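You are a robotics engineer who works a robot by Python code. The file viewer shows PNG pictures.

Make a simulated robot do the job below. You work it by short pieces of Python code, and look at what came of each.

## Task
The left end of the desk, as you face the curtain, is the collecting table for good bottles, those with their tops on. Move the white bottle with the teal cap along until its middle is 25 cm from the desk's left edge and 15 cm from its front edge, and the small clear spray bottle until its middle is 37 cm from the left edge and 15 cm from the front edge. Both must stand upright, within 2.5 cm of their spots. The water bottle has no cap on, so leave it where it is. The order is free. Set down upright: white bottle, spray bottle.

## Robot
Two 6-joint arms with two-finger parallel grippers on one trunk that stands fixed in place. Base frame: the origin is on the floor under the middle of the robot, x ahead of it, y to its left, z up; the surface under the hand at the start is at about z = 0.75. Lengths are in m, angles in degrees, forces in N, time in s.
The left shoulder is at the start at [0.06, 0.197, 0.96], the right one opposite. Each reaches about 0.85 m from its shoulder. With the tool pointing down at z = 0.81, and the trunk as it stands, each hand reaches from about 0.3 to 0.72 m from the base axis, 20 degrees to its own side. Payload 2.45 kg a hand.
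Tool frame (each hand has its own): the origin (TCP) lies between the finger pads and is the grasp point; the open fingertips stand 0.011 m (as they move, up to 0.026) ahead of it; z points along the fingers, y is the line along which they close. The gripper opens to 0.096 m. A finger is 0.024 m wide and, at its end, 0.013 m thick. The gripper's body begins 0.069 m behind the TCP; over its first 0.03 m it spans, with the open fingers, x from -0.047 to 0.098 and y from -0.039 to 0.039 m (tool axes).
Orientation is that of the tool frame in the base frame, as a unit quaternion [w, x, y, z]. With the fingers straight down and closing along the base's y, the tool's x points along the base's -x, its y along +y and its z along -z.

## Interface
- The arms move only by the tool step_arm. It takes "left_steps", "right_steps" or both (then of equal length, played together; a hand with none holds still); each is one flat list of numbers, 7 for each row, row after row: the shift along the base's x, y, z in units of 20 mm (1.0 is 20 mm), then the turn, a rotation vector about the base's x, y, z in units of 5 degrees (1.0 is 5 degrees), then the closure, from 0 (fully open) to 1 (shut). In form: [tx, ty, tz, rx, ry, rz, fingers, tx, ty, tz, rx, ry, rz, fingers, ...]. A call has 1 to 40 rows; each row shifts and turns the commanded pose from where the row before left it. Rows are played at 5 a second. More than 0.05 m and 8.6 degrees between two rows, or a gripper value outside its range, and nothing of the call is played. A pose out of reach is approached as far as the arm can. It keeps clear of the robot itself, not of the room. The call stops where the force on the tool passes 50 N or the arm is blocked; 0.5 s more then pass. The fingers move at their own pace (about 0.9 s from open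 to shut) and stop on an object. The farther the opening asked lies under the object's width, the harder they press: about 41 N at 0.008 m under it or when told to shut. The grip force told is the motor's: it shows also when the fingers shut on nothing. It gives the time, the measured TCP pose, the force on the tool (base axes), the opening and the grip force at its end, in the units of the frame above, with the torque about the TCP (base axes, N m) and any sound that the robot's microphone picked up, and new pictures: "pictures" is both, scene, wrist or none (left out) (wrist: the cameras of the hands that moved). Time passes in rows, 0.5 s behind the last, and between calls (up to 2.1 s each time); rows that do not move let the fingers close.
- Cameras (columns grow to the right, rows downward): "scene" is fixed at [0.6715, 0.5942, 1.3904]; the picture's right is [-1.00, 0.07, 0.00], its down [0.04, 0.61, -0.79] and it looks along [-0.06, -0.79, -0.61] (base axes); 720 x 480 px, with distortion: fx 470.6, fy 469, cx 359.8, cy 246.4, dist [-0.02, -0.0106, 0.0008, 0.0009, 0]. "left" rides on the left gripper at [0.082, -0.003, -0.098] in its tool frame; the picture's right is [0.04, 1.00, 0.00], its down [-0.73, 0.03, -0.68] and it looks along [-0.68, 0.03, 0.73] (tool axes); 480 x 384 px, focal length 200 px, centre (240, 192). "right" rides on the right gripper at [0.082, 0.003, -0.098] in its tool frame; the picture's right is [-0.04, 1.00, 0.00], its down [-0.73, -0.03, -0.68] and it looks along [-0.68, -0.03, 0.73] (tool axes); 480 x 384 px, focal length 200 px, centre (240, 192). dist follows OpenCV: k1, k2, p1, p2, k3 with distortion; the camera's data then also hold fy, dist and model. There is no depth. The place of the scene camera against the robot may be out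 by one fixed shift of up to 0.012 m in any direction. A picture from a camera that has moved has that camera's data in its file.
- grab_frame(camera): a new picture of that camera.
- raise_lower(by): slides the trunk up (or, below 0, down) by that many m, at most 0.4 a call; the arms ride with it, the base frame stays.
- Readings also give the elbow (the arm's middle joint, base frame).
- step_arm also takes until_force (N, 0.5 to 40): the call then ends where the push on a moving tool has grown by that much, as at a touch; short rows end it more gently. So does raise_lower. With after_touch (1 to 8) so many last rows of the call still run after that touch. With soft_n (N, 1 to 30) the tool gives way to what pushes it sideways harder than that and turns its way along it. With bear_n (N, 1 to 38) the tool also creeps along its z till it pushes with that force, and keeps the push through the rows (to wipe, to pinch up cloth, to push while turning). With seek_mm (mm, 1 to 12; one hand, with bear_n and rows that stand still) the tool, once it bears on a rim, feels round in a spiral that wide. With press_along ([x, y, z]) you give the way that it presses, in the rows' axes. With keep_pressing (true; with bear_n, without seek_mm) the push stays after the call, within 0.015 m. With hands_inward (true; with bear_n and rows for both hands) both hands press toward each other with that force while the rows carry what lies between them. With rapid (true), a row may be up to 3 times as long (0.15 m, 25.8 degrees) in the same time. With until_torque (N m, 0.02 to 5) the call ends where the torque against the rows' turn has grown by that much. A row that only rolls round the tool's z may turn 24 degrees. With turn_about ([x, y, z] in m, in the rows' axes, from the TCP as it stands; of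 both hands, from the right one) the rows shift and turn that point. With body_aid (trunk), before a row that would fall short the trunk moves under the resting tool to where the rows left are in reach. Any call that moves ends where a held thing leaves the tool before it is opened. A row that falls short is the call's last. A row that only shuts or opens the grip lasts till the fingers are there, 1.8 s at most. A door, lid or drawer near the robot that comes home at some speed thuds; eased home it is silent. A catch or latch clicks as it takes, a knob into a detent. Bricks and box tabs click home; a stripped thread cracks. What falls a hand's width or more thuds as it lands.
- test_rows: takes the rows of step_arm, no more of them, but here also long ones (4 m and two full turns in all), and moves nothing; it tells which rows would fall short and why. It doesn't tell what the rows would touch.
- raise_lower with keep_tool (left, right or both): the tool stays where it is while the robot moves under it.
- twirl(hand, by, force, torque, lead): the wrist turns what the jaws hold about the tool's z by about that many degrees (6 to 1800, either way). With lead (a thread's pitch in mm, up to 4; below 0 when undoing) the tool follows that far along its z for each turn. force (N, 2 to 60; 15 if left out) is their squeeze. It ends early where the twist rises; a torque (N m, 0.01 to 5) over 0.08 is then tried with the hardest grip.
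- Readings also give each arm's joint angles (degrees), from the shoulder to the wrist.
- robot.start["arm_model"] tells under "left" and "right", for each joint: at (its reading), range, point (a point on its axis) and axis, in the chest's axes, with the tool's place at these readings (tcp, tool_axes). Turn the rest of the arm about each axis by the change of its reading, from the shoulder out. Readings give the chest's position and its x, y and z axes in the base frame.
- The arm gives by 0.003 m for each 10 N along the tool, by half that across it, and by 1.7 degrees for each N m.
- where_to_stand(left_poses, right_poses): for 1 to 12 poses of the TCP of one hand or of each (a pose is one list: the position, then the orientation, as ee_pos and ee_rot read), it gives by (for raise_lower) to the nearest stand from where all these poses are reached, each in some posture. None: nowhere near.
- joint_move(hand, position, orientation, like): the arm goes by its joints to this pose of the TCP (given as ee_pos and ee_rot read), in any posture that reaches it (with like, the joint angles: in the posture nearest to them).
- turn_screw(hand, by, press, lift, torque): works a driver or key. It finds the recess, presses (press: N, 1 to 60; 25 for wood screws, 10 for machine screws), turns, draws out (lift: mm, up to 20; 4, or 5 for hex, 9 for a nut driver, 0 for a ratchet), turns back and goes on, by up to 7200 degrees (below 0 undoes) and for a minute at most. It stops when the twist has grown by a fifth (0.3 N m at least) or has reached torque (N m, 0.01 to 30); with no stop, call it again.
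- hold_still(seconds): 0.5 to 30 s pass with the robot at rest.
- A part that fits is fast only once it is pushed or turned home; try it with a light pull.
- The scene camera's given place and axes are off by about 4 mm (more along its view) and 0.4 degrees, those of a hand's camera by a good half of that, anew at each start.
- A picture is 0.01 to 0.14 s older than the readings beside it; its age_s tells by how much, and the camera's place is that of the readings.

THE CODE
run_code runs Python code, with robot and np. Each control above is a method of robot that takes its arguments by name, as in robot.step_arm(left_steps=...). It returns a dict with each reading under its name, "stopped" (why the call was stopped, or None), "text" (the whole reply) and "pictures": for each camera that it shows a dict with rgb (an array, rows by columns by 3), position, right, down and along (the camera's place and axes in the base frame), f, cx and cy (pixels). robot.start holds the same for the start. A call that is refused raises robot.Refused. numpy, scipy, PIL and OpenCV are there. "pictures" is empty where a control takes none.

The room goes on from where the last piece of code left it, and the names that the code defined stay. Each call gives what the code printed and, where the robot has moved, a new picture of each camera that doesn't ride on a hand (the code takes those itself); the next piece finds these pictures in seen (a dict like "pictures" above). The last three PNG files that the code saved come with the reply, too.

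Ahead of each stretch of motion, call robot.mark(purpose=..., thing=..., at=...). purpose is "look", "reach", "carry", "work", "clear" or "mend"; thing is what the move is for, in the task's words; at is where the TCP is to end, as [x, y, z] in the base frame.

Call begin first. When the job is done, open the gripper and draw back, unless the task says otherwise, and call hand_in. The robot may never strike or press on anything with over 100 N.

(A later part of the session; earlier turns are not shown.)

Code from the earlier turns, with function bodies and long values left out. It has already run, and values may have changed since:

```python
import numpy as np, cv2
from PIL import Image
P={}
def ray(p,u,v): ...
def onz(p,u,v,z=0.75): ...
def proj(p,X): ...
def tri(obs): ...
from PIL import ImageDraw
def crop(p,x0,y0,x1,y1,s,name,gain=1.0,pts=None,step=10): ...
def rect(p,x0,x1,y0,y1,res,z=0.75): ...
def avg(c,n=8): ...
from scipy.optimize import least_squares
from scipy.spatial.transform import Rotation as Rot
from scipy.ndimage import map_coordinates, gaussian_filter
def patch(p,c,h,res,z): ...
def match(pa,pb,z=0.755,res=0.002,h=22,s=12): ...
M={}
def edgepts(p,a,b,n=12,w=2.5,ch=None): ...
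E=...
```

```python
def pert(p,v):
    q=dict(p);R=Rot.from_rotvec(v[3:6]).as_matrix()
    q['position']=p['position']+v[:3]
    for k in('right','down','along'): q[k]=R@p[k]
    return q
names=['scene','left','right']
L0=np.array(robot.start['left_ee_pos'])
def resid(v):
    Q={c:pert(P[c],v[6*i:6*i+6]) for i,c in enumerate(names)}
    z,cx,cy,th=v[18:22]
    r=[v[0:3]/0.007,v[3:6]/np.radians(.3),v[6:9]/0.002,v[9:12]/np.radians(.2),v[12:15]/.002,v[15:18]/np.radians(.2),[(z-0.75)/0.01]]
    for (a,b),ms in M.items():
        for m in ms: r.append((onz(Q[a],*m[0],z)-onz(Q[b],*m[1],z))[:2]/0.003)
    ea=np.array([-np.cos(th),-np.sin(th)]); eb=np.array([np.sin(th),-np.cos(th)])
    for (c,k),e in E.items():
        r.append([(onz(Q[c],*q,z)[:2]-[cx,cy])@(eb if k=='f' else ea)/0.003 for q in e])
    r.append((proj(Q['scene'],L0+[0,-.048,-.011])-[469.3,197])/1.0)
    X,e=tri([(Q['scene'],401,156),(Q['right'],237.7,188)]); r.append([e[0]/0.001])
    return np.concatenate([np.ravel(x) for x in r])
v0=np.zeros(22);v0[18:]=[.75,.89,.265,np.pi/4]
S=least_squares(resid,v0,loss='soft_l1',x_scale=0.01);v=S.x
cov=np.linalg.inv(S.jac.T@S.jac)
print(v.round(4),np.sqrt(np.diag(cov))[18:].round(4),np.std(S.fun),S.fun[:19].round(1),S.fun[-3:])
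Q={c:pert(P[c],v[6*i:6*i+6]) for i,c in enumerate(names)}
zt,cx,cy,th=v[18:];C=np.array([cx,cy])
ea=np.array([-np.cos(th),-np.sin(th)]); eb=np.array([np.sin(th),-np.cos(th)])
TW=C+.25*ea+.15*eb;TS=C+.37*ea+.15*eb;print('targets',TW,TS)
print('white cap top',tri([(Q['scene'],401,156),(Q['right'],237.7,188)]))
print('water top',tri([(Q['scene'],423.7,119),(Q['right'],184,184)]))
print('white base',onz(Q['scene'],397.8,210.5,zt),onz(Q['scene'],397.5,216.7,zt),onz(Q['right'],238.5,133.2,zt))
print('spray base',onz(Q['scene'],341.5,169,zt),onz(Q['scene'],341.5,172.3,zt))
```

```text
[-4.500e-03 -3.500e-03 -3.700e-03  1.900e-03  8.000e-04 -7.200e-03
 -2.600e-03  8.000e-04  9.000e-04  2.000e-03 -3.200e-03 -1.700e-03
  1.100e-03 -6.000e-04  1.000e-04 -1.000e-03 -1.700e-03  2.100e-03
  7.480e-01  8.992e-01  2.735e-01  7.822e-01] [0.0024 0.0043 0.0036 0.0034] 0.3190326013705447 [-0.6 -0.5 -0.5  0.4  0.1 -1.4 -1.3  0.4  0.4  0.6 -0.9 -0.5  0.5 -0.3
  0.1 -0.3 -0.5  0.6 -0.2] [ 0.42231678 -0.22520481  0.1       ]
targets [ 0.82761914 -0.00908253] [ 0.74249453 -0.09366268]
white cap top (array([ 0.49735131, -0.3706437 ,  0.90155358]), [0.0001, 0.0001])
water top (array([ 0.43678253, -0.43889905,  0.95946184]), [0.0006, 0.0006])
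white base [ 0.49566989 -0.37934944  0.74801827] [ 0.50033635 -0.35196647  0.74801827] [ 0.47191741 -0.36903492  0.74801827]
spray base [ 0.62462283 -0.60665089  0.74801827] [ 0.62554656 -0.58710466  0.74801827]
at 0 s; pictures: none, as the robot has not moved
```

```python
def rings(p,c,prof,n=24):
    a=np.linspace(0,2*np.pi,n,endpoint=False)
    return np.vstack([proj(p,np.c_[c[0]+r*np.cos(a),c[1]+r*np.sin(a),np.full(n,zt+h)]) for h,r in prof])
W=np.array([.4974,-.372]);SP=np.array([.625,-.603]);WB=np.array([.4368,-.439])
pw=[(0.002,.025),(.112,.025),(.135,.013),(.153,.013)];ps=[(0.002,.0175),(.085,.0175),(.11,.012),(.133,.008)];pb=[(0.003,.031),(.135,.032),(.211,.014)]
for c,box,n in[('scene',(320,105,460,225,8),'a'),('right',(150,90,270,210,7),'b'),('left',(0,70,70,160,8),'c')]:
    crop(Q[c],*box,n+'.png',pts=np.vstack([rings(Q[c],W,pw),rings(Q[c],SP,ps),rings(Q[c],WB,pb)]))
AM=robot.start['arm_model']
def fk(h,q,cz=0.9595):
    m=AM[h];R=np.eye(3);t=np.zeros(3);pts=[]
    for i in range(7):
        p=np.array(m['point'][i]);pts.append(R@p+t)
        Ri=Rot.from_rotvec(np.array(m['axis'][i])*np.radians(q[i]-m['at'][i])).as_matrix()
        t=R@(p-Ri@p)+t;R=R@Ri
    o=np.array([0,0,cz])
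    return R@np.array(m['tcp'])+t+o,R@np.array(m['tool_axes']).T,np.array(pts)+o
def ik(h,p,R,q0,cz=0.9595):
    idx=[0,1,3,4,5,6];rg=np.array(AM[h]['range'])[idx]
    def f(x):
        q=np.zeros(7);q[idx]=x;a,b,_=fk(h,q,cz);return np.r_[a-p,0.2*Rot.from_matrix(b@R.T).as_rotvec()]
    s=least_squares(f,np.clip(np.array(q0,float)[idx],rg[:,0]+.01,rg[:,1]-.01),bounds=(rg[:,0],rg[:,1]))
    q=np.zeros(7);q[idx]=s.x;return q,np.linalg.norm(s.fun)
def ori(head,pitch):
    h,p=np.radians([head,pitch]);z=np.array([np.cos(h)*np.cos(p),np.sin(h)*np.cos(p),-np.sin(p)]);y=np.array([-np.sin(h),np.cos(h),0])
    return np.c_[np.cross(y,z),y,z]
np.set_printoptions(suppress=True,precision=4,linewidth=150)
ql=robot.start['left_joint angles'];qr=robot.start['right_joint angles']
for pit in(20,25,30):
    for pos,hd in[(W,-90),(W,-100),(TW,-15),(TW,-25)]:
        q,e=ik('left',np.r_[pos,zt+.09],ori(hd,pit),ql);print('L',pit,hd,q.round(0),round(e,4),fk('left',q)[2][[3,5]].round(3).tolist())
for cz in(.9595,1.06,1.11):
  for pit in(50,60):
    for pos,hd in[(SP,-10),(SP,-36),(SP,-65),(TS,8)]:
        q,e=ik('right',np.r_[pos,zt+.075],ori(hd,pit),qr,cz);pts=fk('right',q,cz)[2]
        seg=np.linspace(pts[4],pts[5],30)
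        print('R',cz,pit,hd,q.round(0),round(e,4),pts[[3,5]].round(3).tolist(),np.linalg.norm(seg-np.r_[WB,.96],axis=1).min().round(3))
print('knuckle',tri([(Q['scene'],505.5,210),(Q['left'],363.5,218.5)])[0]-L0)
```

```text
L 20 -90 [-36.  79.   0.  62. -95. -38.  56.] 0.0 [[0.329, 0.02, 1.057], [0.497, -0.164, 0.914]]
L 20 -100 [ -34.   85.    0.   46. -112.  -50.   70.] 0.0 [[0.337, 0.015, 1.018], [0.534, -0.167, 0.914]]
L 20 -15 [ -13.   76.    0.   52. -159.   14.  141.] 0.0 [[0.385, 0.146, 1.032], [0.626, 0.045, 0.914]]
L 20 -25 [ -9.  76.   0.  50. -41. -10.  17.] 0.0 [[0.388, 0.164, 1.026], [0.639, 0.079, 0.914]]
L 25 -90 [ -37.   78.    0.   60. -105.  -36.   66.] 0.0 [[0.325, 0.018, 1.063], [0.497, -0.171, 0.932]]
L 25 -100 [ -36.   85.    0.   44.   60.   49. -103.] 0.0 [[0.333, 0.011, 1.024], [0.532, -0.174, 0.932]]
L 25 -15 [ -13.   76.    0.   48. -125.    9.  107.] 0.0 [[0.384, 0.142, 1.033], [0.634, 0.043, 0.932]]
L 25 -25 [-10.  76.   0.  46. -99.  -4.  75.] 0.0 [[0.388, 0.159, 1.027], [0.646, 0.076, 0.932]]
L 30 -90 [ -39.   78.    0.   58.   63.   34. -102.] 0.0 [[0.321, 0.013, 1.067], [0.497, -0.18, 0.949]]
L 30 -100 [-37.  85.   0.  41.  52.  49. -95.] 0.0 [[0.329, 0.006, 1.027], [0.531, -0.183, 0.949]]
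L 30 -15 [-14.  77.   0.  43. -65.  10.  48.] 0.0 [[0.384, 0.137, 1.029], [0.642, 0.041, 0.949]]
L 30 -25 [-11.  77.   0.  40.   7.  10. -31.] 0.0 [[0.388, 0.153, 1.022], [0.654, 0.072, 0.949]]
R 0.9595 50 -10 [ 39.  46.   0.  61.  14.  28. -47.] 0.0 [[0.265, -0.426, 1.098], [0.485, -0.578, 0.993]] 0.124
R 0.9595 50 -36 [ 33.  44.   0.  68. -43.  20.  31.] 0.0 [[0.277, -0.403, 1.115], [0.51, -0.519, 0.993]] 0.091
R 0.9595 50 -65 [ 26.  51.   0.  58. -64.  42.  74.] 0.0 [[0.313, -0.377, 1.091], [0.565, -0.474, 0.993]] 0.089
R 0.9595 50 8 [ -9.  58.   0.  70. -51.  21.  38.] 0.0 [[0.358, -0.202, 1.117], [0.601, -0.113, 0.993]] 0.295
R 0.9595 60 -10 [ 37.  52.   0.  45.  -0.  45. -32.] 0.0 [[0.287, -0.42, 1.071], [0.516, -0.584, 1.015]] 0.124
R 0.9595 60 -36 [ 32.  49.   0.  53. -25.  39.  13.] 0.0 [[0.293, -0.402, 1.09], [0.535, -0.538, 1.015]] 0.109
R 0.9595 60 -65 [ 27.  56.   0.  42. -43.  53.  53.] 0.0 [[0.323, -0.38, 1.064], [0.578, -0.503, 1.015]] 0.097
R 0.9595 60 8 [-10.  63.   0.  55. -31.  38.  17.] 0.0 [[0.368, -0.188, 1.095], [0.633, -0.109, 1.015]] 0.302
R 1.06 50 -10 [ 42.  56.   0.  59.  26.  20. -60.] 0.0 [[0.282, -0.438, 1.14], [0.485, -0.578, 0.993]] 0.133
R 1.06 50 -36 [ 36.  55.   0.  67. -64.  13.  52.] 0.0 [[0.298, -0.416, 1.157], [0.51, -0.519, 0.993]] 0.101
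R 1.06 50 -65 [ 29.  61.   0.  57. -74.  37.  85.] 0.0 [[0.33, -0.385, 1.133], [0.565, -0.474, 0.993]] 0.104
R 1.06 50 8 [ -6.  68.   0.  69. -76.  14.  61.] 0.0 [[0.382, -0.198, 1.158], [0.601, -0.113, 0.993]] 0.311
R 1.06 60 -10 [ 40.  61.   0.  45.   2.  36. -37.] 0.0 [[0.297, -0.429, 1.119], [0.516, -0.584, 1.015]] 0.14
R 1.06 60 -36 [ 35.  59.   0.  53. -29.  29.  17.] 0.0 [[0.308, -0.412, 1.137], [0.535, -0.538, 1.015]] 0.125
R 1.06 60 -65 [ 30.  65.   0.  43. -48.  44.  59.] 0.0 [[0.334, -0.386, 1.111], [0.578, -0.503, 1.015]] 0.118
R 1.06 60 8 [ -7.  72.   0.  56. -37.  29.  22.] 0.0 [[0.386, -0.186, 1.142], [0.633, -0.109, 1.015]] 0.319
R 1.11 50 -10 [  43.   63.    0.   55. -149.  -18.  113.] 0.0 [[0.289, -0.441, 1.152], [0.485, -0.578, 0.993]] 0.135
R 1.11 50 -36 [ 37.  61.   0.  63. -76.  10.  63.] 0.0 [[0.306, -0.419, 1.169], [0.51, -0.519, 0.993]] 0.103
R 1.11 50 -65 [ 31.  68.   0.  52. -77.  35.  89.] 0.0 [[0.337, -0.385, 1.144], [0.565, -0.474, 0.993]] 0.108
R 1.11 50 8 [  -4.   75.    0.   65.   92.  -13. -108.] 0.0 [[0.391, -0.194, 1.171], [0.601, -0.114, 0.993]] 0.318
R 1.11 60 -10 [ 41.  67.   0.  41.   4.  33. -39.] 0.0 [[0.303, -0.429, 1.13], [0.516, -0.584, 1.015]] 0.144
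R 1.11 60 -36 [ 37.  65.   0.  50. -30.  26.  18.] 0.0 [[0.315, -0.413, 1.151], [0.535, -0.538, 1.015]] 0.129
R 1.11 60 -65 [ 32.  71.   0.  38. -49.  42.  60.] 0.0 [[0.339, -0.385, 1.122], [0.578, -0.503, 1.015]] 0.123
R 1.11 60 8 [ -5.  78.   0.  52. -39.  26.  24.] 0.0 [[0.393, -0.183, 1.156], [0.633, -0.109, 1.015]] 0.326
knuckle [-0.013   0.0606  0.0344]
at 0 s; pictures: a.png, b.png, c.png
```

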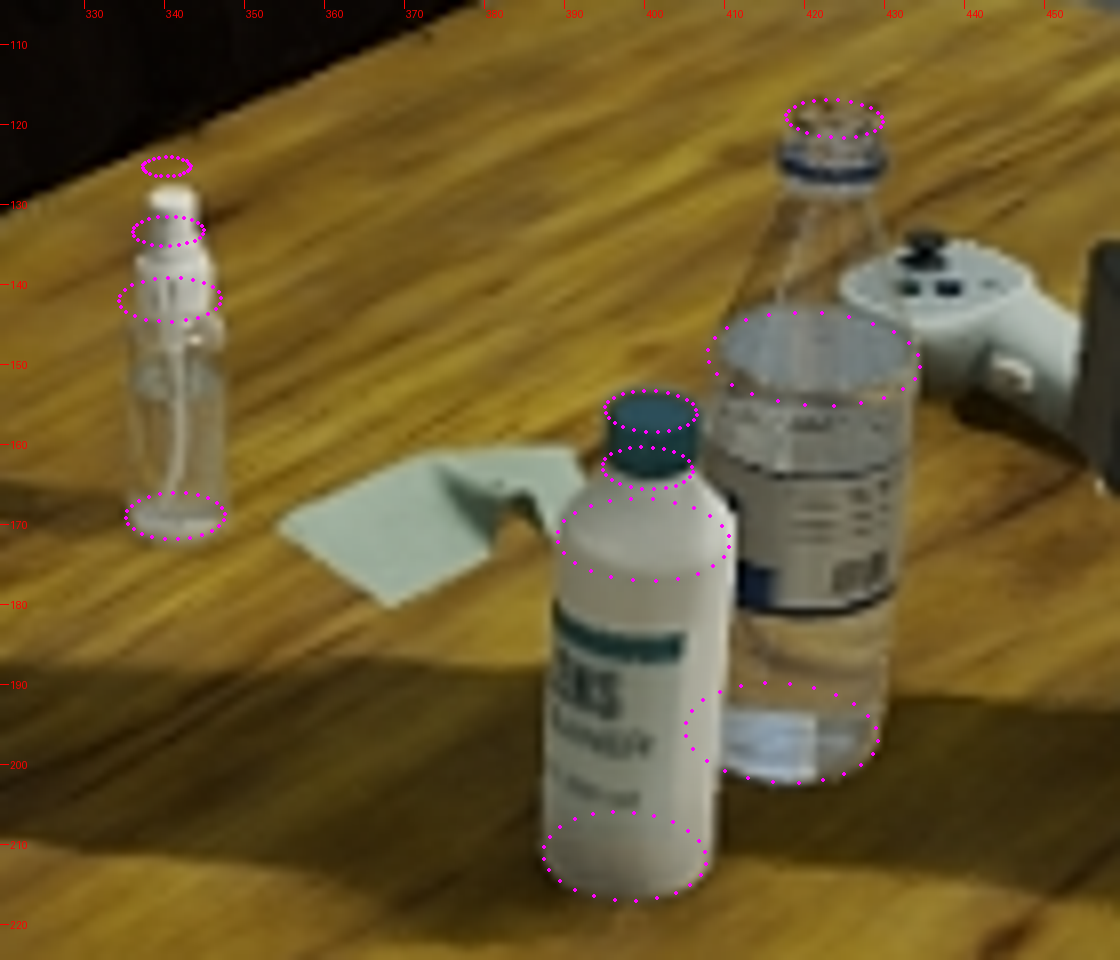

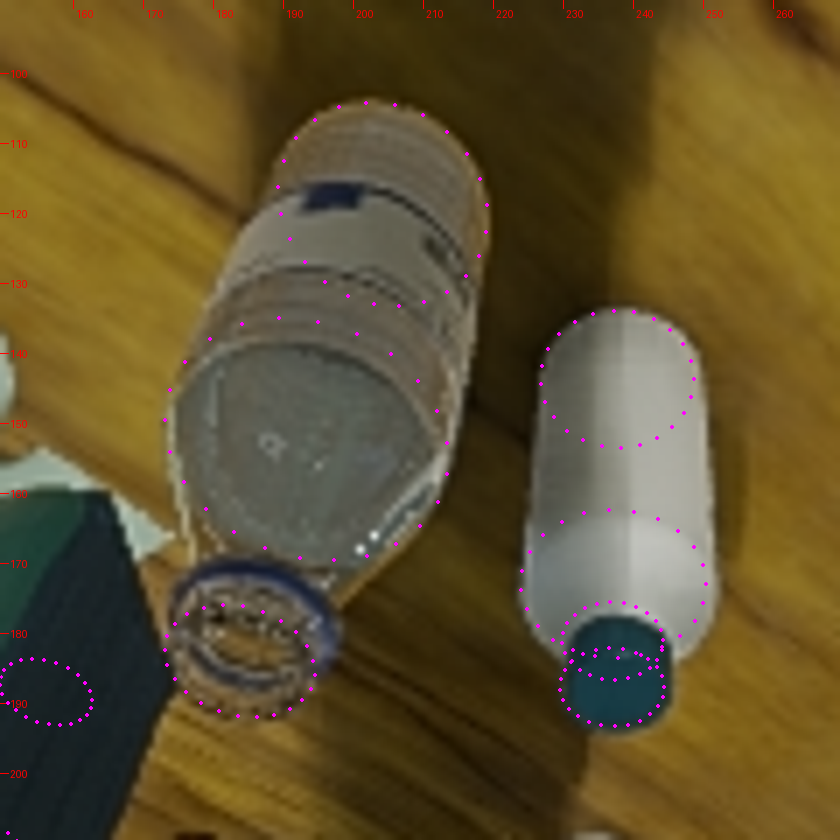

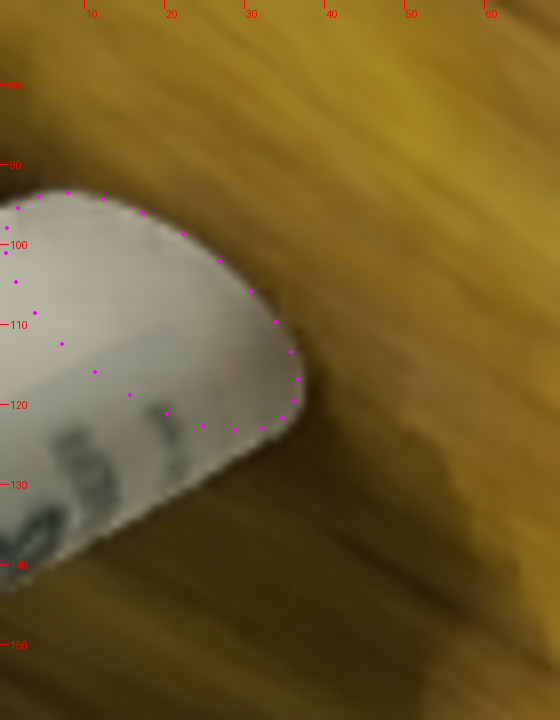

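```python
from scipy.spatial.transform import Slerp
from scipy.interpolate import BPoly
W=np.array([.4972,-.371]);SP=np.array([.6235,-.603])
def q2R(q): return Rot.from_quat([q[1],q[2],q[3],q[0]]).as_matrix()
def ease(t): t=np.clip(t,0,1);return t*t*(3-2*t)
def path(ctrl,R0,R1,n,g0,g1=None,rw=(0,1)):
    g1=g0 if g1 is None else g1
    s=ease(np.linspace(0,1,n+1));B=BPoly(np.array(ctrl,float)[:,None,:],[0,1])
    sl=Slerp([0,1],Rot.from_matrix([R0,R1]))
    sr=ease((np.linspace(0,1,n+1)-rw[0])/(rw[1]-rw[0]))
    return [(B(a),sl(b).as_matrix(),g0+(g1-g0)*min(1,2*a)) for a,b in zip(s,sr)]
def rows(pa):
    out=[]
    for (p0,R0,_),(p1,R1,g) in zip(pa[:-1],pa[1:]):
        out+=list((p1-p0)/.02)+list(np.degrees(Rot.from_matrix(R1@R0.T).as_rotvec())/5)+[g]
    a=np.array(out).reshape(-1,7);assert np.linalg.norm(a[:,:3],axis=1).max()<2.5 and np.linalg.norm(a[:,3:6],axis=1).max()<1.72
    return [float(x) for x in out]
def sim(h,pa,q,cz=.9595,every=3):
    for i,(p,R,g) in enumerate(pa):
        q,e=ik(h,p,R,q,cz);pts=fk(h,q,cz)[2]
        seg=np.vstack([np.linspace(pts[4],pts[5],30),np.linspace(pts[5],p,30)])
        ax=np.linspace(np.r_[WB,.75],np.r_[WB,.96],22)
        dw=np.linalg.norm(seg[:,None]-ax[None],axis=2).min()
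        dc=np.linalg.norm(p+R@[.09,0,-.1]-ax,axis=1).min()
        if i%every==0 or i==len(pa)-1: print(i,p.round(3),q.round(0),round(e,4),'water',dw.round(3),'cam',dc.round(3))
    return q
RL0=q2R(robot.start['left_ee_rot']);RG=ori(-90,35);RP=ori(-28,35)
G=np.r_[W,zt+.085];PRE=G+[0,.085,.03]
p1=path([L0,L0+[.03,-.1,-.03],PRE+[0,.09,.035],PRE],RL0,RG,20,0,.17)
p2=path([PRE,G],RG,RG,7,.17)
T=np.r_[TW,G[2]+.006]
p3=path([G,G+[0,.005,.07],G+[.05,.07,.05],T+[-.04,-.04,.05],T+[0,0,.06],T],RG,RP,24,1,rw=(.1,.9))
q=sim('left',p1,ql);q=sim('left',p2,q);q=sim('left',p3,q,every=2)
print(robot.test_rows(left_steps=rows(p1)+rows(p2[::7])+rows(p3[::2]))['text'])
```

```text
0 [0.439 0.005 1.001] [-35.  29.   0.  87. -17.  76.  41.] 0.0 water 0.446 cam 0.474
3 [ 0.445 -0.013  0.995] [-36.  30.   0.  88. -16.  71.  37.] 0.0 water 0.427 cam 0.465
6 [ 0.458 -0.06   0.976] [-37.  32.   0.  91. -14.  58.  26.] 0.0 water 0.38 cam 0.441
9 [ 0.474 -0.122  0.946] [-37.  36.   0.  94.  -7.  40.   5.] 0.0 water 0.319 cam 0.406
12 [ 0.488 -0.187  0.911] [-36.  44.   0.  93.  16.  26. -35.] 0.0 water 0.257 cam 0.367
15 [ 0.495 -0.243  0.882] [-35.  54.   0.  86.  47.  26. -81.] 0.0 water 0.204 cam 0.328
18 [ 0.497 -0.278  0.866] [ -34.   62.    0.   78.   58.   32. -102.] 0.0 water 0.172 cam 0.299
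20 [ 0.497 -0.286  0.863] [ -34.   63.    0.   76.   59.   34. -105.] 0.0 water 0.165 cam 0.293
0 [ 0.497 -0.286  0.863] [ -34.   63.    0.   76.   59.   34. -105.] 0.0 water 0.165 cam 0.293
3 [ 0.497 -0.319  0.851] [ -36.   69.    0.   69.   57.   33. -100.] 0.0 water 0.134 cam 0.26
6 [ 0.497 -0.366  0.835] [-39.  77.   0.  56.  52.  34. -92.] 0.0 water 0.095 cam 0.215
7 [ 0.497 -0.371  0.833] [-40.  78.   0.  55.  51.  34. -90.] 0.0 water 0.091 cam 0.21
0 [ 0.497 -0.371  0.833] [-40.  78.   0.  55.  51.  34. -90.] 0.0 water 0.091 cam 0.21
2 [ 0.497 -0.37   0.84 ] [-40.  77.   0.  55.  51.  35. -90.] 0.0 water 0.092 cam 0.211
4 [ 0.5   -0.365  0.854] [-40.  75.   0.  57.  50.  34. -88.] 0.0 water 0.097 cam 0.216
6 [ 0.513 -0.349  0.87 ] [-39.  71.   0.  61.  51.  30. -87.] 0.0 water 0.118 cam 0.232
8 [ 0.545 -0.313  0.88 ] [-36.  67.   0.  67.  52.  25. -87.] 0.0 water 0.166 cam 0.268
10 [ 0.598 -0.254  0.886] [-31.  63.   0.  69.  51.  22. -85.] 0.0 water 0.246 cam 0.329
12 [ 0.666 -0.18   0.888] [-24.  63.   0.  65.  44.  21. -77.] 0.0 water 0.346 cam 0.406
14 [ 0.733 -0.108  0.886] [-18.  65.   0.  56.  33.  23. -65.] 0.0 water 0.444 cam 0.48
16 [ 0.784 -0.054  0.881] [-14.  70.   0.  43.  21.  25. -50.] 0.0 water 0.518 cam 0.532
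18 [ 0.813 -0.024  0.871] [-12.  76.   0.  32.  11.  27. -38.] 0.0 water 0.554 cam 0.557
20 [ 0.825 -0.012  0.858] [-11.  79.   0.  28.   5.  26. -30.] 0.0 water 0.561 cam 0.562
22 [ 0.827 -0.009  0.845] [-11.  81.   0.  27.   3.  25. -28.] 0.0 water 0.56 cam 0.563
24 [ 0.828 -0.009  0.839] [-11.  81.   0.  27.   4.  24. -29.] 0.0 water 0.56 cam 0.563
Traceback (most recent call last):
  File "code8", line 35, in <module>
    print(robot.test_rows(left_steps=rows(p1)+rows(p2[::7])+rows(p3[::2]))['text'])
                                              ~~~~^^^^^^^^^
  File "code8", line 17, in rows
    a=np.array(out).reshape(-1,7);assert np.linalg.norm(a[:,:3],axis=1).max()<2.5 and np.linalg.norm(a[:,3:6],axis=1).max()<1.72
                                         ^^^^^^^^^^^^^^^^^^^^^^^^^^^^^^^^^^^^^^^^^^^^^^^^^^^^^^^^^^^^^^^^^^^^^^^^^^^^^^^^^^^^^^^
AssertionError
at 0 s; pictures: none, as the robot has not moved
```

```python
def rows(pa,check=True):
    out=[]
    for (p0,R0,_),(p1,R1,g) in zip(pa[:-1],pa[1:]):
        out+=list((p1-p0)/.02)+list(np.degrees(Rot.from_matrix(R1@R0.T).as_rotvec())/5)+[g]
    a=np.array(out).reshape(-1,7)
    if check: assert np.linalg.norm(a[:,:3],axis=1).max()<2.5 and np.linalg.norm(a[:,3:6],axis=1).max()<1.72
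    return [float(x) for x in out]
RG=ori(-90,33);RP=ori(-28,33)
p1=path([L0,L0+[.03,-.1,-.03],PRE+[0,.09,.035],PRE],RL0,RG,20,0,.17)
p2=path([PRE,G],RG,RG,7,.17)
p3=path([G,G+[0,.005,.07],G+[.05,.07,.05],T+[-.04,-.04,.05],T+[0,0,.06],T-[0,0,.012]],RG,RP,24,1,rw=(.1,.9))
rows(p1);rows(p3)
print(robot.test_rows(left_steps=rows(p1)+rows(p2[::7],False)+rows(p3[::2],False))['text'])
```

```text
Traceback (most recent call last):
  File "code9", line 13, in <module>
    rows(p1);rows(p3)
             ~~~~^^^^
  File "code9", line 7, in rows
    if check: assert np.linalg.norm(a[:,:3],axis=1).max()<2.5 and np.linalg.norm(a[:,3:6],axis=1).max()<1.72
                     ^^^^^^^^^^^^^^^^^^^^^^^^^^^^^^^^^^^^^^^^^^^^^^^^^^^^^^^^^^^^^^^^^^^^^^^^^^^^^^^^^^^^^^^
AssertionError
at 0 s; pictures: none, as the robot has not moved
```

```python
def path(ctrl,R0,R1,n,g0,g1=None,rw=(0,1)):
    g1=g0 if g1 is None else g1
    t=np.linspace(0,1,n+1);B=BPoly(np.array(ctrl,float)[:,None,:],[0,1])
    u=np.linspace(0,1,600);L=np.r_[0,np.cumsum(np.linalg.norm(np.diff(B(u),axis=0),axis=1)+1e-12)]
    s=np.interp(ease(t),L/L[-1],u)
    sl=Slerp([0,1],Rot.from_matrix([R0,R1]));sr=ease((t-rw[0])/(rw[1]-rw[0]))
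    return [(B(a),sl(b).as_matrix(),g0+(g1-g0)*min(1,4*c)) for a,b,c in zip(s,sr,t)]
p1=path([L0,L0+[.03,-.1,-.03],PRE+[0,.09,.035],PRE],RL0,RG,20,0,.17)
p2=path([PRE,G],RG,RG,7,.17)
p3=path([G,G+[0,.005,.07],G+[.05,.07,.05],T+[-.04,-.04,.05],T+[0,0,.06],T-[0,0,.012]],RG,RP,24,1,rw=(.15,.9))
rows(p1);rows(p3)
print(robot.test_rows(left_steps=rows(p1)+rows(p2[::7],False)+rows(p3[::2],False))['text'])
```

```text
left hand would fall short: row 21, 22, 23, 24, 25 (row 21: the arm would meet the robot's body; short by 0.089 m and 0.0 degrees; another posture of the arm reaches the last pose; with body_aid the robot looks for a place from which the rows are in reach)
at 0 s; pictures: scene
```

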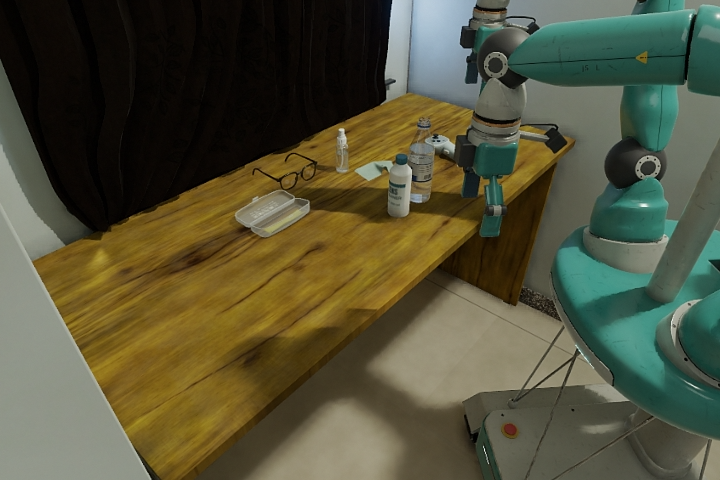

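```python
def R2q(R):
    x,y,z,w=Rot.from_matrix(R).as_quat();return [float(w),float(x),float(y),float(z)]
def pose(p,R): return [float(x) for x in p]+R2q(R)
print(robot.test_rows(left_steps=rows(p1)+rows(p2))['text'])
R0=np.array(robot.start['right_ee_pos']);RR0=q2R(robot.start['right_ee_rot'])
for hd,pit in[(-90,33),(-80,33),(-70,33),(-90,20),(-80,45)]:
    Rg=ori(hd,pit);pre=G-Rg[:,2]*.09
    pa=path([L0,L0+[.03,-.1,-.03],pre-Rg[:,2]*.09,pre],RL0,Rg,8,0,.17)+path([pre,G],Rg,Rg,5,.17)[1:]
    print(hd,pit,robot.test_rows(left_steps=rows(pa,False))['text'])
    print('    ',robot.where_to_stand(left_poses=[pose(G,Rg),pose(T,ori(-28,pit))])['text'])
```

```text
left hand would fall short: row 22, 23, 24, 25, 26, 27 (row 22: the arm would meet the robot's body; short by 0.012 m and 0.0 degrees; no clear posture reaches the last pose from here; with body_aid the robot looks for a place from which the rows are in reach)
-90 33 left hand would fall short: row 8, 9, 10, 11, 12, 13 (row 8: the arm would meet the robot's body; short by 0.011 m and 3.0 degrees; no clear posture reaches the last pose from here; with body_aid the robot looks for a place from which the rows are in reach)
     by: None
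-80 33 left hand would fall short: row 7, 8, 9, 10, 11, 12, 13 (row 7: the arm would meet the robot's body; short by 0.029 m and 8.0 degrees; no clear posture reaches the last pose from here; with body_aid the robot looks for a place from which the rows are in reach)
     by: None
-70 33 left hand would fall short: row 6, 7, 8, 9, 10, 11, 12, 13 (row 6: the arm would meet the robot's body; short by 0.05 m and 13.0 degrees; no clear posture reaches the last pose from here; with body_aid the robot looks for a place from which the rows are in reach)
     by: None
-90 20 left hand would fall short: row 10, 11, 12, 13 (row 10: the arm would meet the robot's body; short by 0.007 m and 0.0 degrees; no clear posture reaches the last pose from here; with body_aid the robot looks for a place from which the rows are in reach)
     by: None
-80 45 left hand would fall short: row 5, 6, 7, 8, 9, 10, 11, 12, 13 (row 5: the arm would meet the robot's body; short by 0.019 m and 5.0 degrees; no clear posture reaches the last pose from here; with body_aid the robot looks for a place from which the rows are in reach)
     by: None
at 0 s; pictures: scene
```

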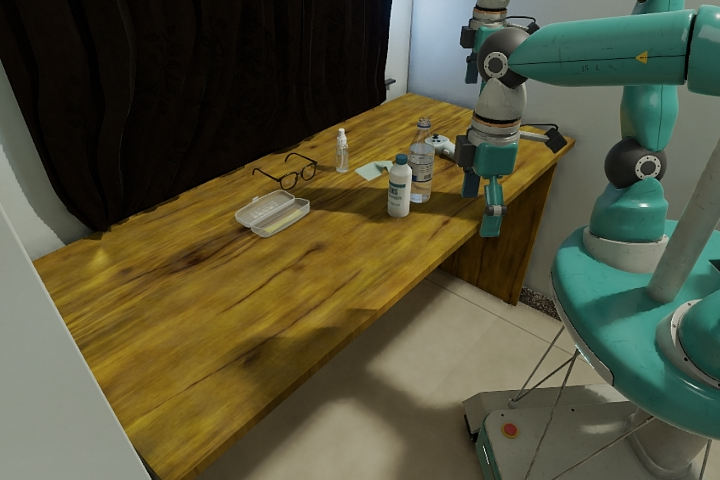

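```python
for hd,pit in[(-100,25),(-105,25),(-105,30),(-110,22)]:
    Rg=ori(hd,pit);pre=G-Rg[:,2]*.09
    pa=path([L0,L0+[.03,-.1,-.03],pre-Rg[:,2]*.09,pre],RL0,Rg,8,0,.17)+path([pre,G],Rg,Rg,5,.17)[1:]
    print(hd,pit,robot.test_rows(left_steps=rows(pa,False))['text'])
RG=ori(-88,33);RP=ori(5,33)
LP=np.array([.40,.19,1.02])
p1=path([R0,R0+[.05,.09,-.02],PRE+[0,.07,.06],PRE],RR0,RG,20,0,.17)
pl=path([L0,LP],RL0,RL0,14,0);pl+=[pl[-1]]*6
p2=path([PRE,G],RG,RG,7,.17)
p3=path([G,G+[0,.005,.07],G+[.05,.07,.05],T+[-.04,-.04,.05],T+[0,0,.06],T-[0,0,.012]],RG,RP,26,1,rw=(.12,.9))
q=sim('right',p1,qr);q=sim('right',p2,q);q=sim('right',p3,q,every=2)
rr=rows(p1)+rows(p2[::7],False)+rows(p3[::2],False);ll=rows(pl);ll+=[0.]*(len(rr)-len(ll))
print(robot.test_rows(right_steps=rr,left_steps=ll)['text'])
```

```text
-100 25 left hand would fall short: row 10, 11, 12, 13 (row 10: the arm would meet the robot's body; short by 0.016 m and 0.0 degrees; no clear posture reaches the last pose from here; with body_aid the robot looks for a place from which the rows are in reach)
-105 25 left hand would fall short: row 9, 10, 11, 12, 13 (row 9: the arm would meet the robot's body; short by 0.003 m and 0.0 degrees; no clear posture reaches the last pose from here; with body_aid the robot looks for a place from which the rows are in reach)
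-105 30 left hand would fall short: row 8, 9, 10, 11, 12, 13 (row 8: the arm would meet the robot's body; short by 0.009 m and 3.0 degrees; no clear posture reaches the last pose from here; with body_aid the robot looks for a place from which the rows are in reach)
-110 22 left hand would fall short: row 8, 9, 10, 11, 12, 13 (row 8: the arm would meet the robot's body; short by 0.004 m and 1.0 degrees; no clear posture reaches the last pose from here; with body_aid the robot looks for a place from which the rows are in reach)
0 [ 0.347 -0.359  1.064] [  8.  -5.   0.  98. -20.  85.  -7.] 0.0 water 0.159 cam 0.283
3 [ 0.356 -0.344  1.06 ] [  4.  -6.   0. 101. -23.  81.   4.] 0.0 water 0.16 cam 0.283
6 [ 0.383 -0.31   1.041] [ -7.  -5.   0. 109. -33.  73.  31.] 0.0 water 0.162 cam 0.282
9 [ 0.42  -0.275  1.003] [-16.   4.   0. 115. -49.  69.  70.] 0.0 water 0.17 cam 0.286
12 [ 0.46  -0.255  0.952] [-19.  20.   0. 114. -63.  72. 107.] 0.0 water 0.185 cam 0.302
15 [ 0.488 -0.26   0.901] [-17.  35.   0. 109. -70.  79. 132.] 0.0 water 0.187 cam 0.31
18 [ 0.497 -0.28   0.869] [-14.  44.   0. 104. -73.  84. 145.] 0.0 water 0.17 cam 0.296
20 [ 0.497 -0.286  0.863] [-13.  45.   0. 103. -74.  85. 148.] 0.0 water 0.165 cam 0.291
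0 [ 0.497 -0.286  0.863] [-13.  45.   0. 103. -74.  85. 148.] 0.0 water 0.165 cam 0.291
3 [ 0.497 -0.319  0.851] [ -8.  44.   0. 105. -78.  82. 148.] 0.0 water 0.134 cam 0.258
6 [ 0.497 -0.366  0.835] [ -2.  44.   0. 106. -83.  79. 148.] 0.0 water 0.095 cam 0.213
7 [ 0.497 -0.371  0.833] [ -1.  44.   0. 106. -84.  79. 148.] 0.0 water 0.091 cam 0.208
0 [ 0.497 -0.371  0.833] [ -1.  44.   0. 106. -84.  79. 148.] 0.0 water 0.091 cam 0.208
2 [ 0.498 -0.37   0.842] [ -2.  43.   0. 106. -83.  79. 147.] 0.0 water 0.092 cam 0.21
4 [ 0.505 -0.359  0.863] [ -4.  41.   0. 104. -81.  80. 144.] 0.0 water 0.106 cam 0.222
6 [ 0.528 -0.331  0.877] [ -8.  42.   0. 101. -81.  80. 140.] 0.0 water 0.142 cam 0.251
8 [ 0.561 -0.295  0.883] [-11.  44.   0.  98. -83.  78. 136.] 0.0 water 0.19 cam 0.286
10 [ 0.598 -0.253  0.886] [-15.  46.   0.  96. -87.  73. 131.] 0.0 water 0.247 cam 0.321
12 [ 0.64  -0.208  0.887] [-17.  48.   0.  92. -92.  66. 125.] 0.0 water 0.308 cam 0.353
14 [ 0.682 -0.162  0.887] [-18.  51.   0.  88. -97.  57. 119.] 0.0 water 0.347 cam 0.382
16 [ 0.724 -0.118  0.886] [ -18.   54.    0.   81. -101.   46.  111.] 0.0 water 0.348 cam 0.408
18 [ 0.763 -0.077  0.882] [-17.  59.   0.  71. -99.  35. 100.] 0.0 water 0.347 cam 0.435
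20 [ 0.796 -0.042  0.875] [-17.  65.   0.  59. -90.  26.  84.] 0.0 water 0.346 cam 0.462
22 [ 0.82  -0.017  0.859] [-16.  73.   0.  45. -74.  22.  63.] 0.0 water 0.348 cam 0.484
24 [ 0.827 -0.009  0.836] [-15.  78.   0.  40. -70.  21.  58.] 0.0 water 0.348 cam 0.491
26 [ 0.828 -0.009  0.827] [-15.  79.   0.  39. -72.  20.  60.] 0.0 water 0.348 cam 0.492
every row is in reach
at 0 s; pictures: scene
```

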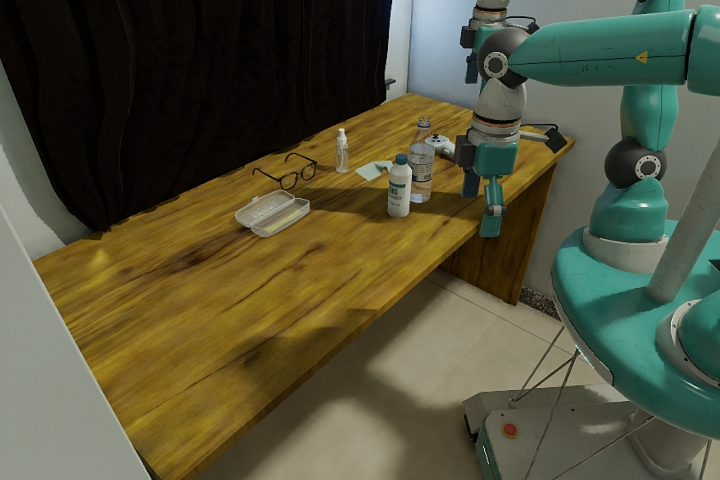

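```python
def show(r,h='right'):
    print('stopped',r['stopped'],'| t',r['time_s'],'pos',r[h+'_ee_pos'],'rot',r[h+'_ee_rot'],'F',r[h+'_ft_force'],'T',r[h+'_wrist_torque'],'w',r[h+'_width'],'gf',r[h+'_gripper_force'],'q',r[h+'_joint angles'],'chest',r['chest position'])
robot.mark(purpose='reach',thing='white bottle',at=[float(x) for x in G])
r=robot.step_arm(right_steps=rows(p1),left_steps=rows(pl),pictures='wrist');show(r);show(r,'left')
A1=r['pictures']['right'];LC=r['pictures']['left']
pw=[(0.002,.0255),(.112,.0255),(.135,.013),(.153,.013)];ps=[(0.002,.017),(.072,.017),(.098,.012),(.123,.0075)]
crop(A1,0,0,480,384,2,'a.png',pts=np.vstack([rings(A1,W,pw),rings(A1,SP,ps),rings(A1,WB,pb)]),step=50)
crop(LC,0,0,480,384,2,'b.png',step=50,pts=[proj(LC,np.r_[x,zt]) for x in(TW,TS,C)])
```

```text
stopped None | t 5.2 pos [0.4957, -0.2863, 0.8638] rot [0.344, 0.611, 0.632, -0.329] F [-0.4, -0.4, 0.4] T [0.01, 0.0, 0.0] w 0.0794 gf 0.1 q [-13.1, 44.4, 0.0, 103.6, -73.6, 84.8, 148.1] chest [0.0001, -0.0001, 0.9595]
stopped None | t 5.2 pos [0.399, 0.1921, 1.0213] rot [-0.001, 0.0, 1.0, 0.0] F [0.0, 0.6, 0.3] T [-0.02, -0.01, 0.01] w 0.0959 gf 0.0 q [-17.0, 6.6, 0.0, 103.3, -19.7, 77.0, 22.6] chest [0.0001, -0.0001, 0.9595]
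at 5 s; pictures: scene, a.png, b.png
```

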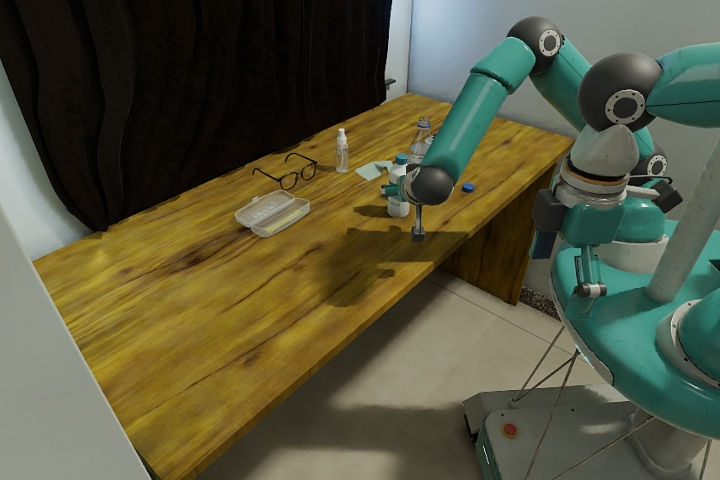

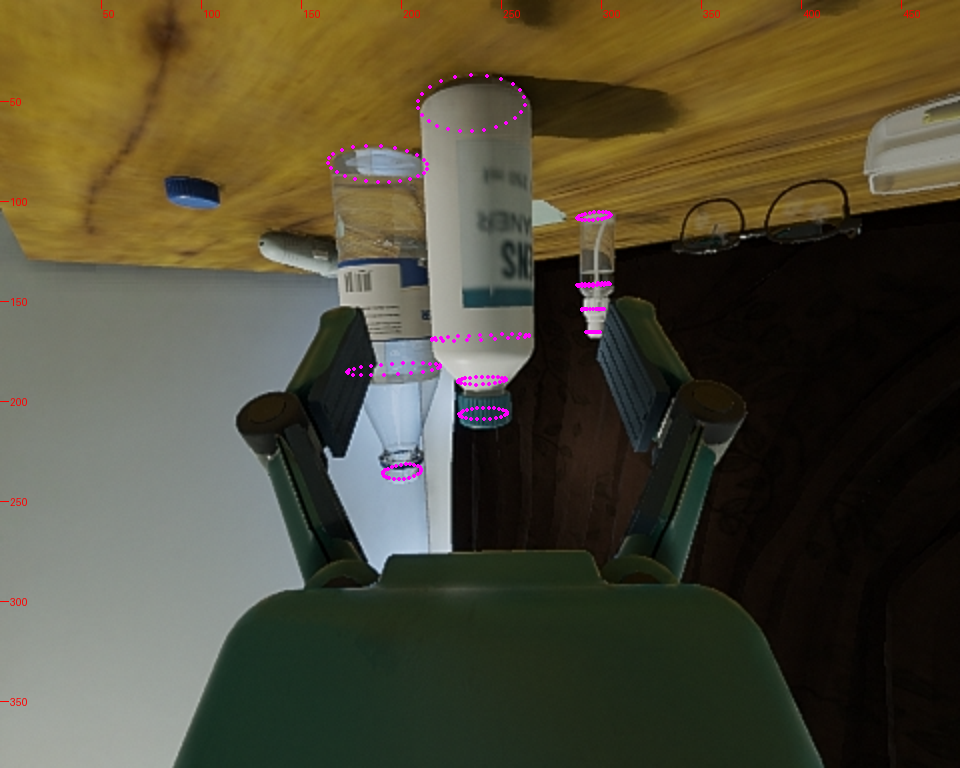

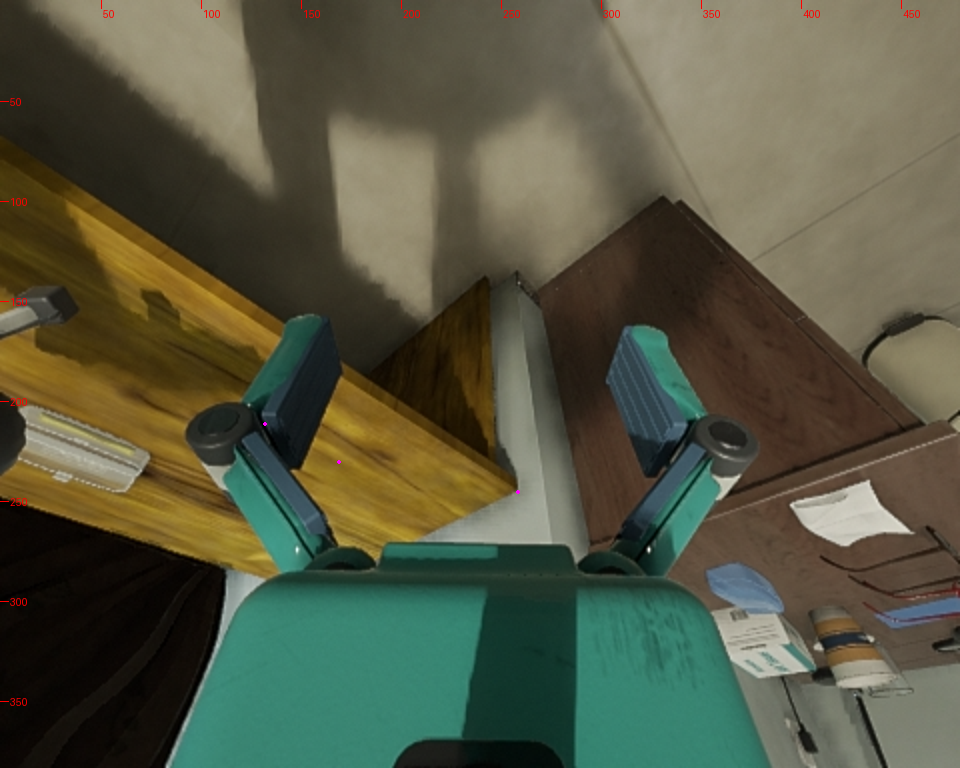

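```python
def hold(g,n=1): return [0.,0,0,0,0,0,float(g)]*n
G=np.array([.4985,-.370,.836])
cur=np.array(r['right_ee_pos'])
p2=path([cur,G],RG,RG,7,.19)
r=robot.step_arm(right_steps=rows(p2)+hold(.19)+hold(.53),pictures='wrist');show(r)
A2=r['pictures']['right'];crop(A2,0,0,480,384,2,'a.png',step=50)
```

```text
stopped None | t 8.2 pos [0.4998, -0.3696, 0.8362] rot [0.343, 0.612, 0.631, -0.331] F [0.0, -0.2, 1.1] T [-0.01, -0.02, 0.01] w 0.0508 gf 25.2 q [-1.5, 43.0, 0.0, 105.9, -83.4, 78.7, 147.7] chest [0.0003, -0.0001, 0.9595]
at 8 s; pictures: scene, a.png
```

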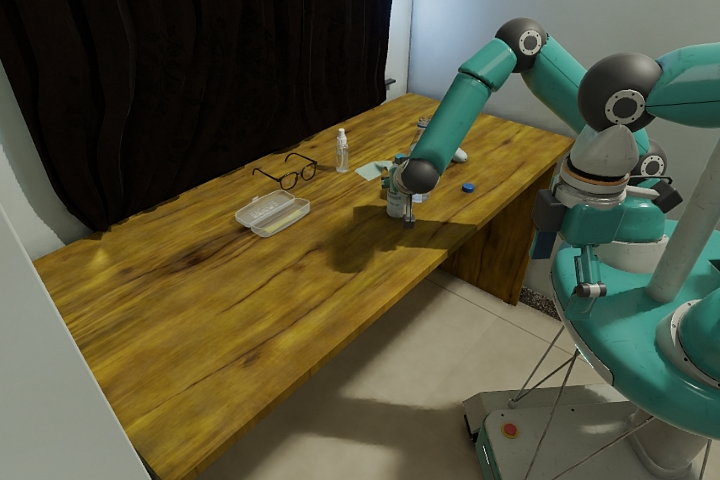

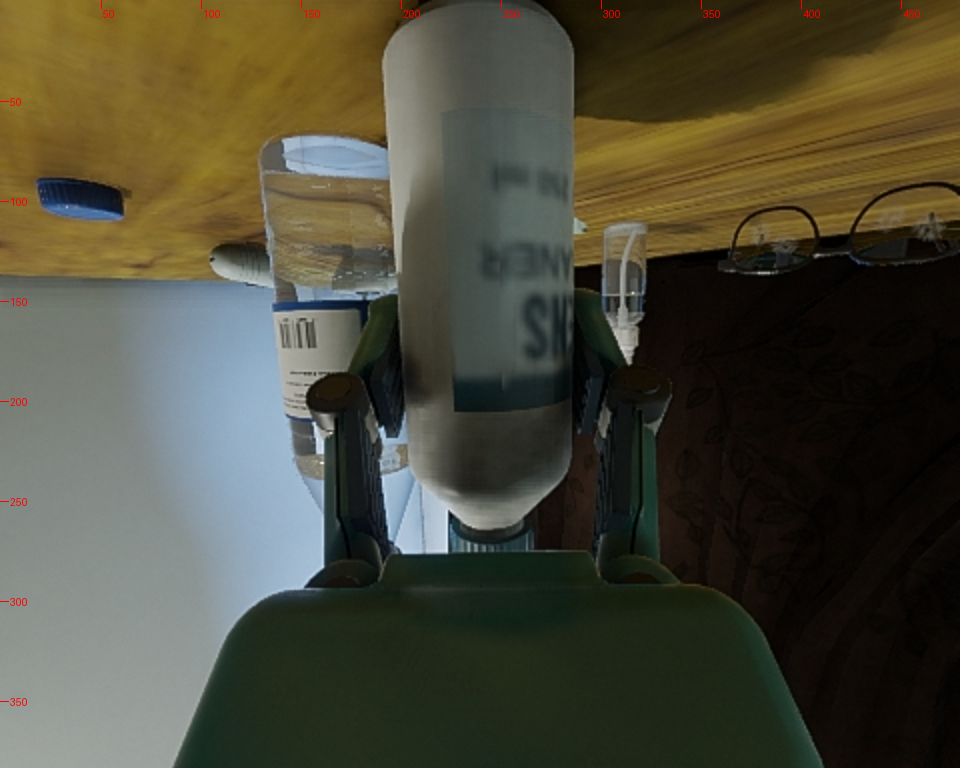

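```python
S2=least_squares(lambda v:np.r_[resid(v),(v[18]-.751)/.001],v,loss='soft_l1',x_scale=0.01);v=S2.x
Q={c:pert(P[c],v[6*i:6*i+6]) for i,c in enumerate(names)}
zt,cx,cy,th=v[18:];C=np.array([cx,cy])
ea=np.array([-np.cos(th),-np.sin(th)]); eb=np.array([np.sin(th),-np.cos(th)])
TW=C+.25*ea+.15*eb;TS=C+.37*ea+.15*eb;print(v[18:],'targets',TW,TS)
assert np.linalg.norm(TW-[.8276,-.009])<.01
cur=np.array(r['right_ee_pos']);zg=cur[2]
T=np.r_[TW,zg+.01]
p3=path([cur,cur+[0,.005,.07],cur+[.05,.07,.05],T+[-.04,-.04,.04],T+[0,0,.05],T],RG,RP,26,.53,rw=(.12,.9))
robot.mark(purpose='carry',thing='white bottle',at=[float(TW[0]),float(TW[1]),float(zg)])
r=robot.step_arm(right_steps=rows(p3),pictures='wrist');show(r)
A3=r['pictures']['right'];crop(A3,0,0,480,384,2,'a.png',step=50,pts=[proj(A3,np.r_[C+a*ea+b*eb,zt]) for a,b in[(0,x) for x in np.arange(0,.6,.05)]+[(x,0) for x in np.arange(0,.25,.05)]])
print(np.degrees(Rot.from_matrix(q2R(r['right_ee_rot'])@RP.T).as_rotvec()))
```

```text
[0.7505 0.8966 0.2717 0.7823] targets [ 0.825 -0.011] [ 0.7399 -0.0956]
stopped None | t 13.8 pos [0.8251, -0.0117, 0.8452] rot [0.478, -0.039, 0.877, 0.021] F [0.0, 0.1, -1.0] T [0.01, 0.0, 0.04] w 0.0508 gf 23.7 q [-15.6, 74.9, 0.0, 43.3, -72.7, 20.6, 60.8] chest [0.0006, -0.0002, 0.9595]
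[-0.0096 -0.1847  0.0785]
at 14 s; pictures: scene, a.png
```

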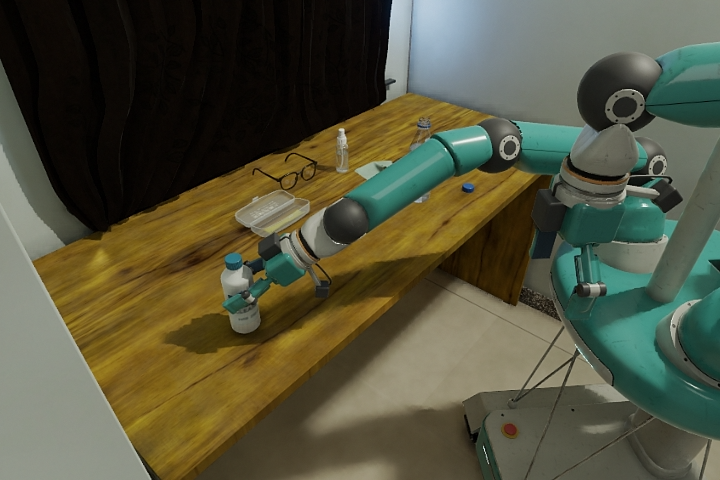

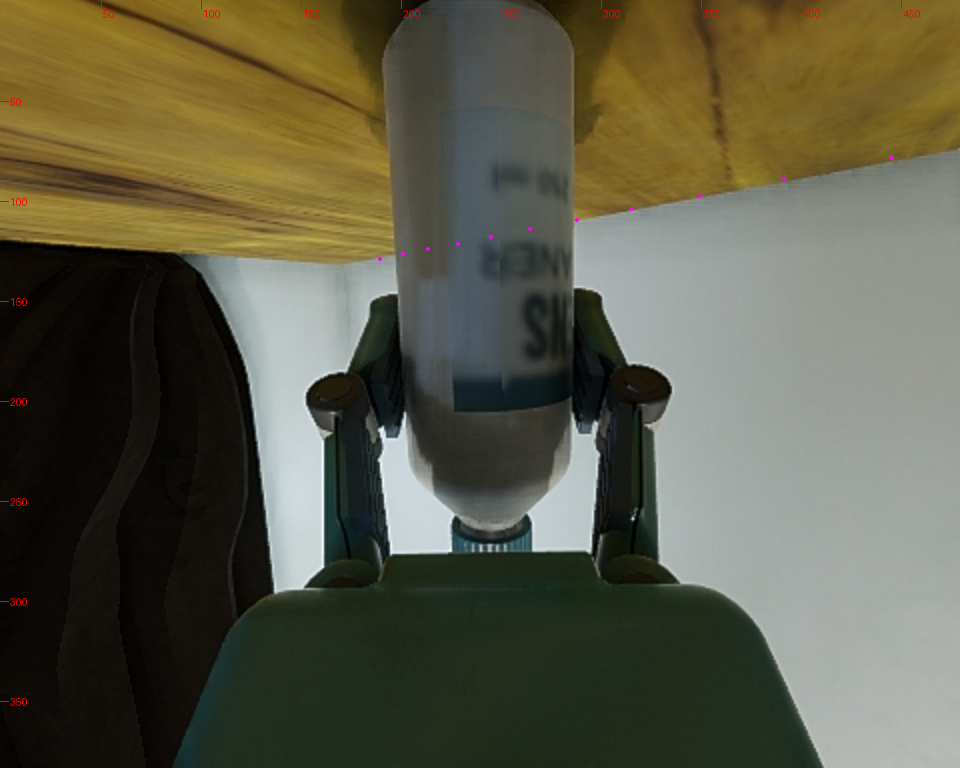

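```python
r=robot.step_arm(right_steps=[0,0,-.15,0,0,0,.53]*2+[0,0,-.075,0,0,0,.53]*5,until_force=3.0,pictures='wrist');show(r)
# plan on to the spray bottle (no motion)
for p,u0,u1,vv in[(A1,289,306.5,125),(A2,300.5,322.5,135)]:
    print(proj(p,np.r_[SP,zt+.04]),(u0+u1)/2)
crop(A2,280,100,350,190,9,'a.png',pts=rings(A2,SP,ps))
crop(A1,265,95,335,185,9,'b.png',pts=rings(A1,SP,ps))
```

```text
stopped stopped in row 7 (right hand): the force on the tool changed by as much as was asked; the commanded pose now lies on the row's line, as far along as the tool got | t 15.8 pos [0.8242, -0.0115, 0.8354] rot [0.478, -0.039, 0.877, 0.021] F [-0.3, -0.9, 0.4] T [-0.02, -0.02, -0.01] w 0.0508 gf 23.5 q [-15.3, 75.9, 0.0, 43.1, -74.6, 20.2, 62.6] chest [0.0004, -0.0002, 0.9595]
[296.1802 127.6292] 297.75
[308.6757 137.2622] 311.5
at 16 s; pictures: scene, a.png, b.png
```

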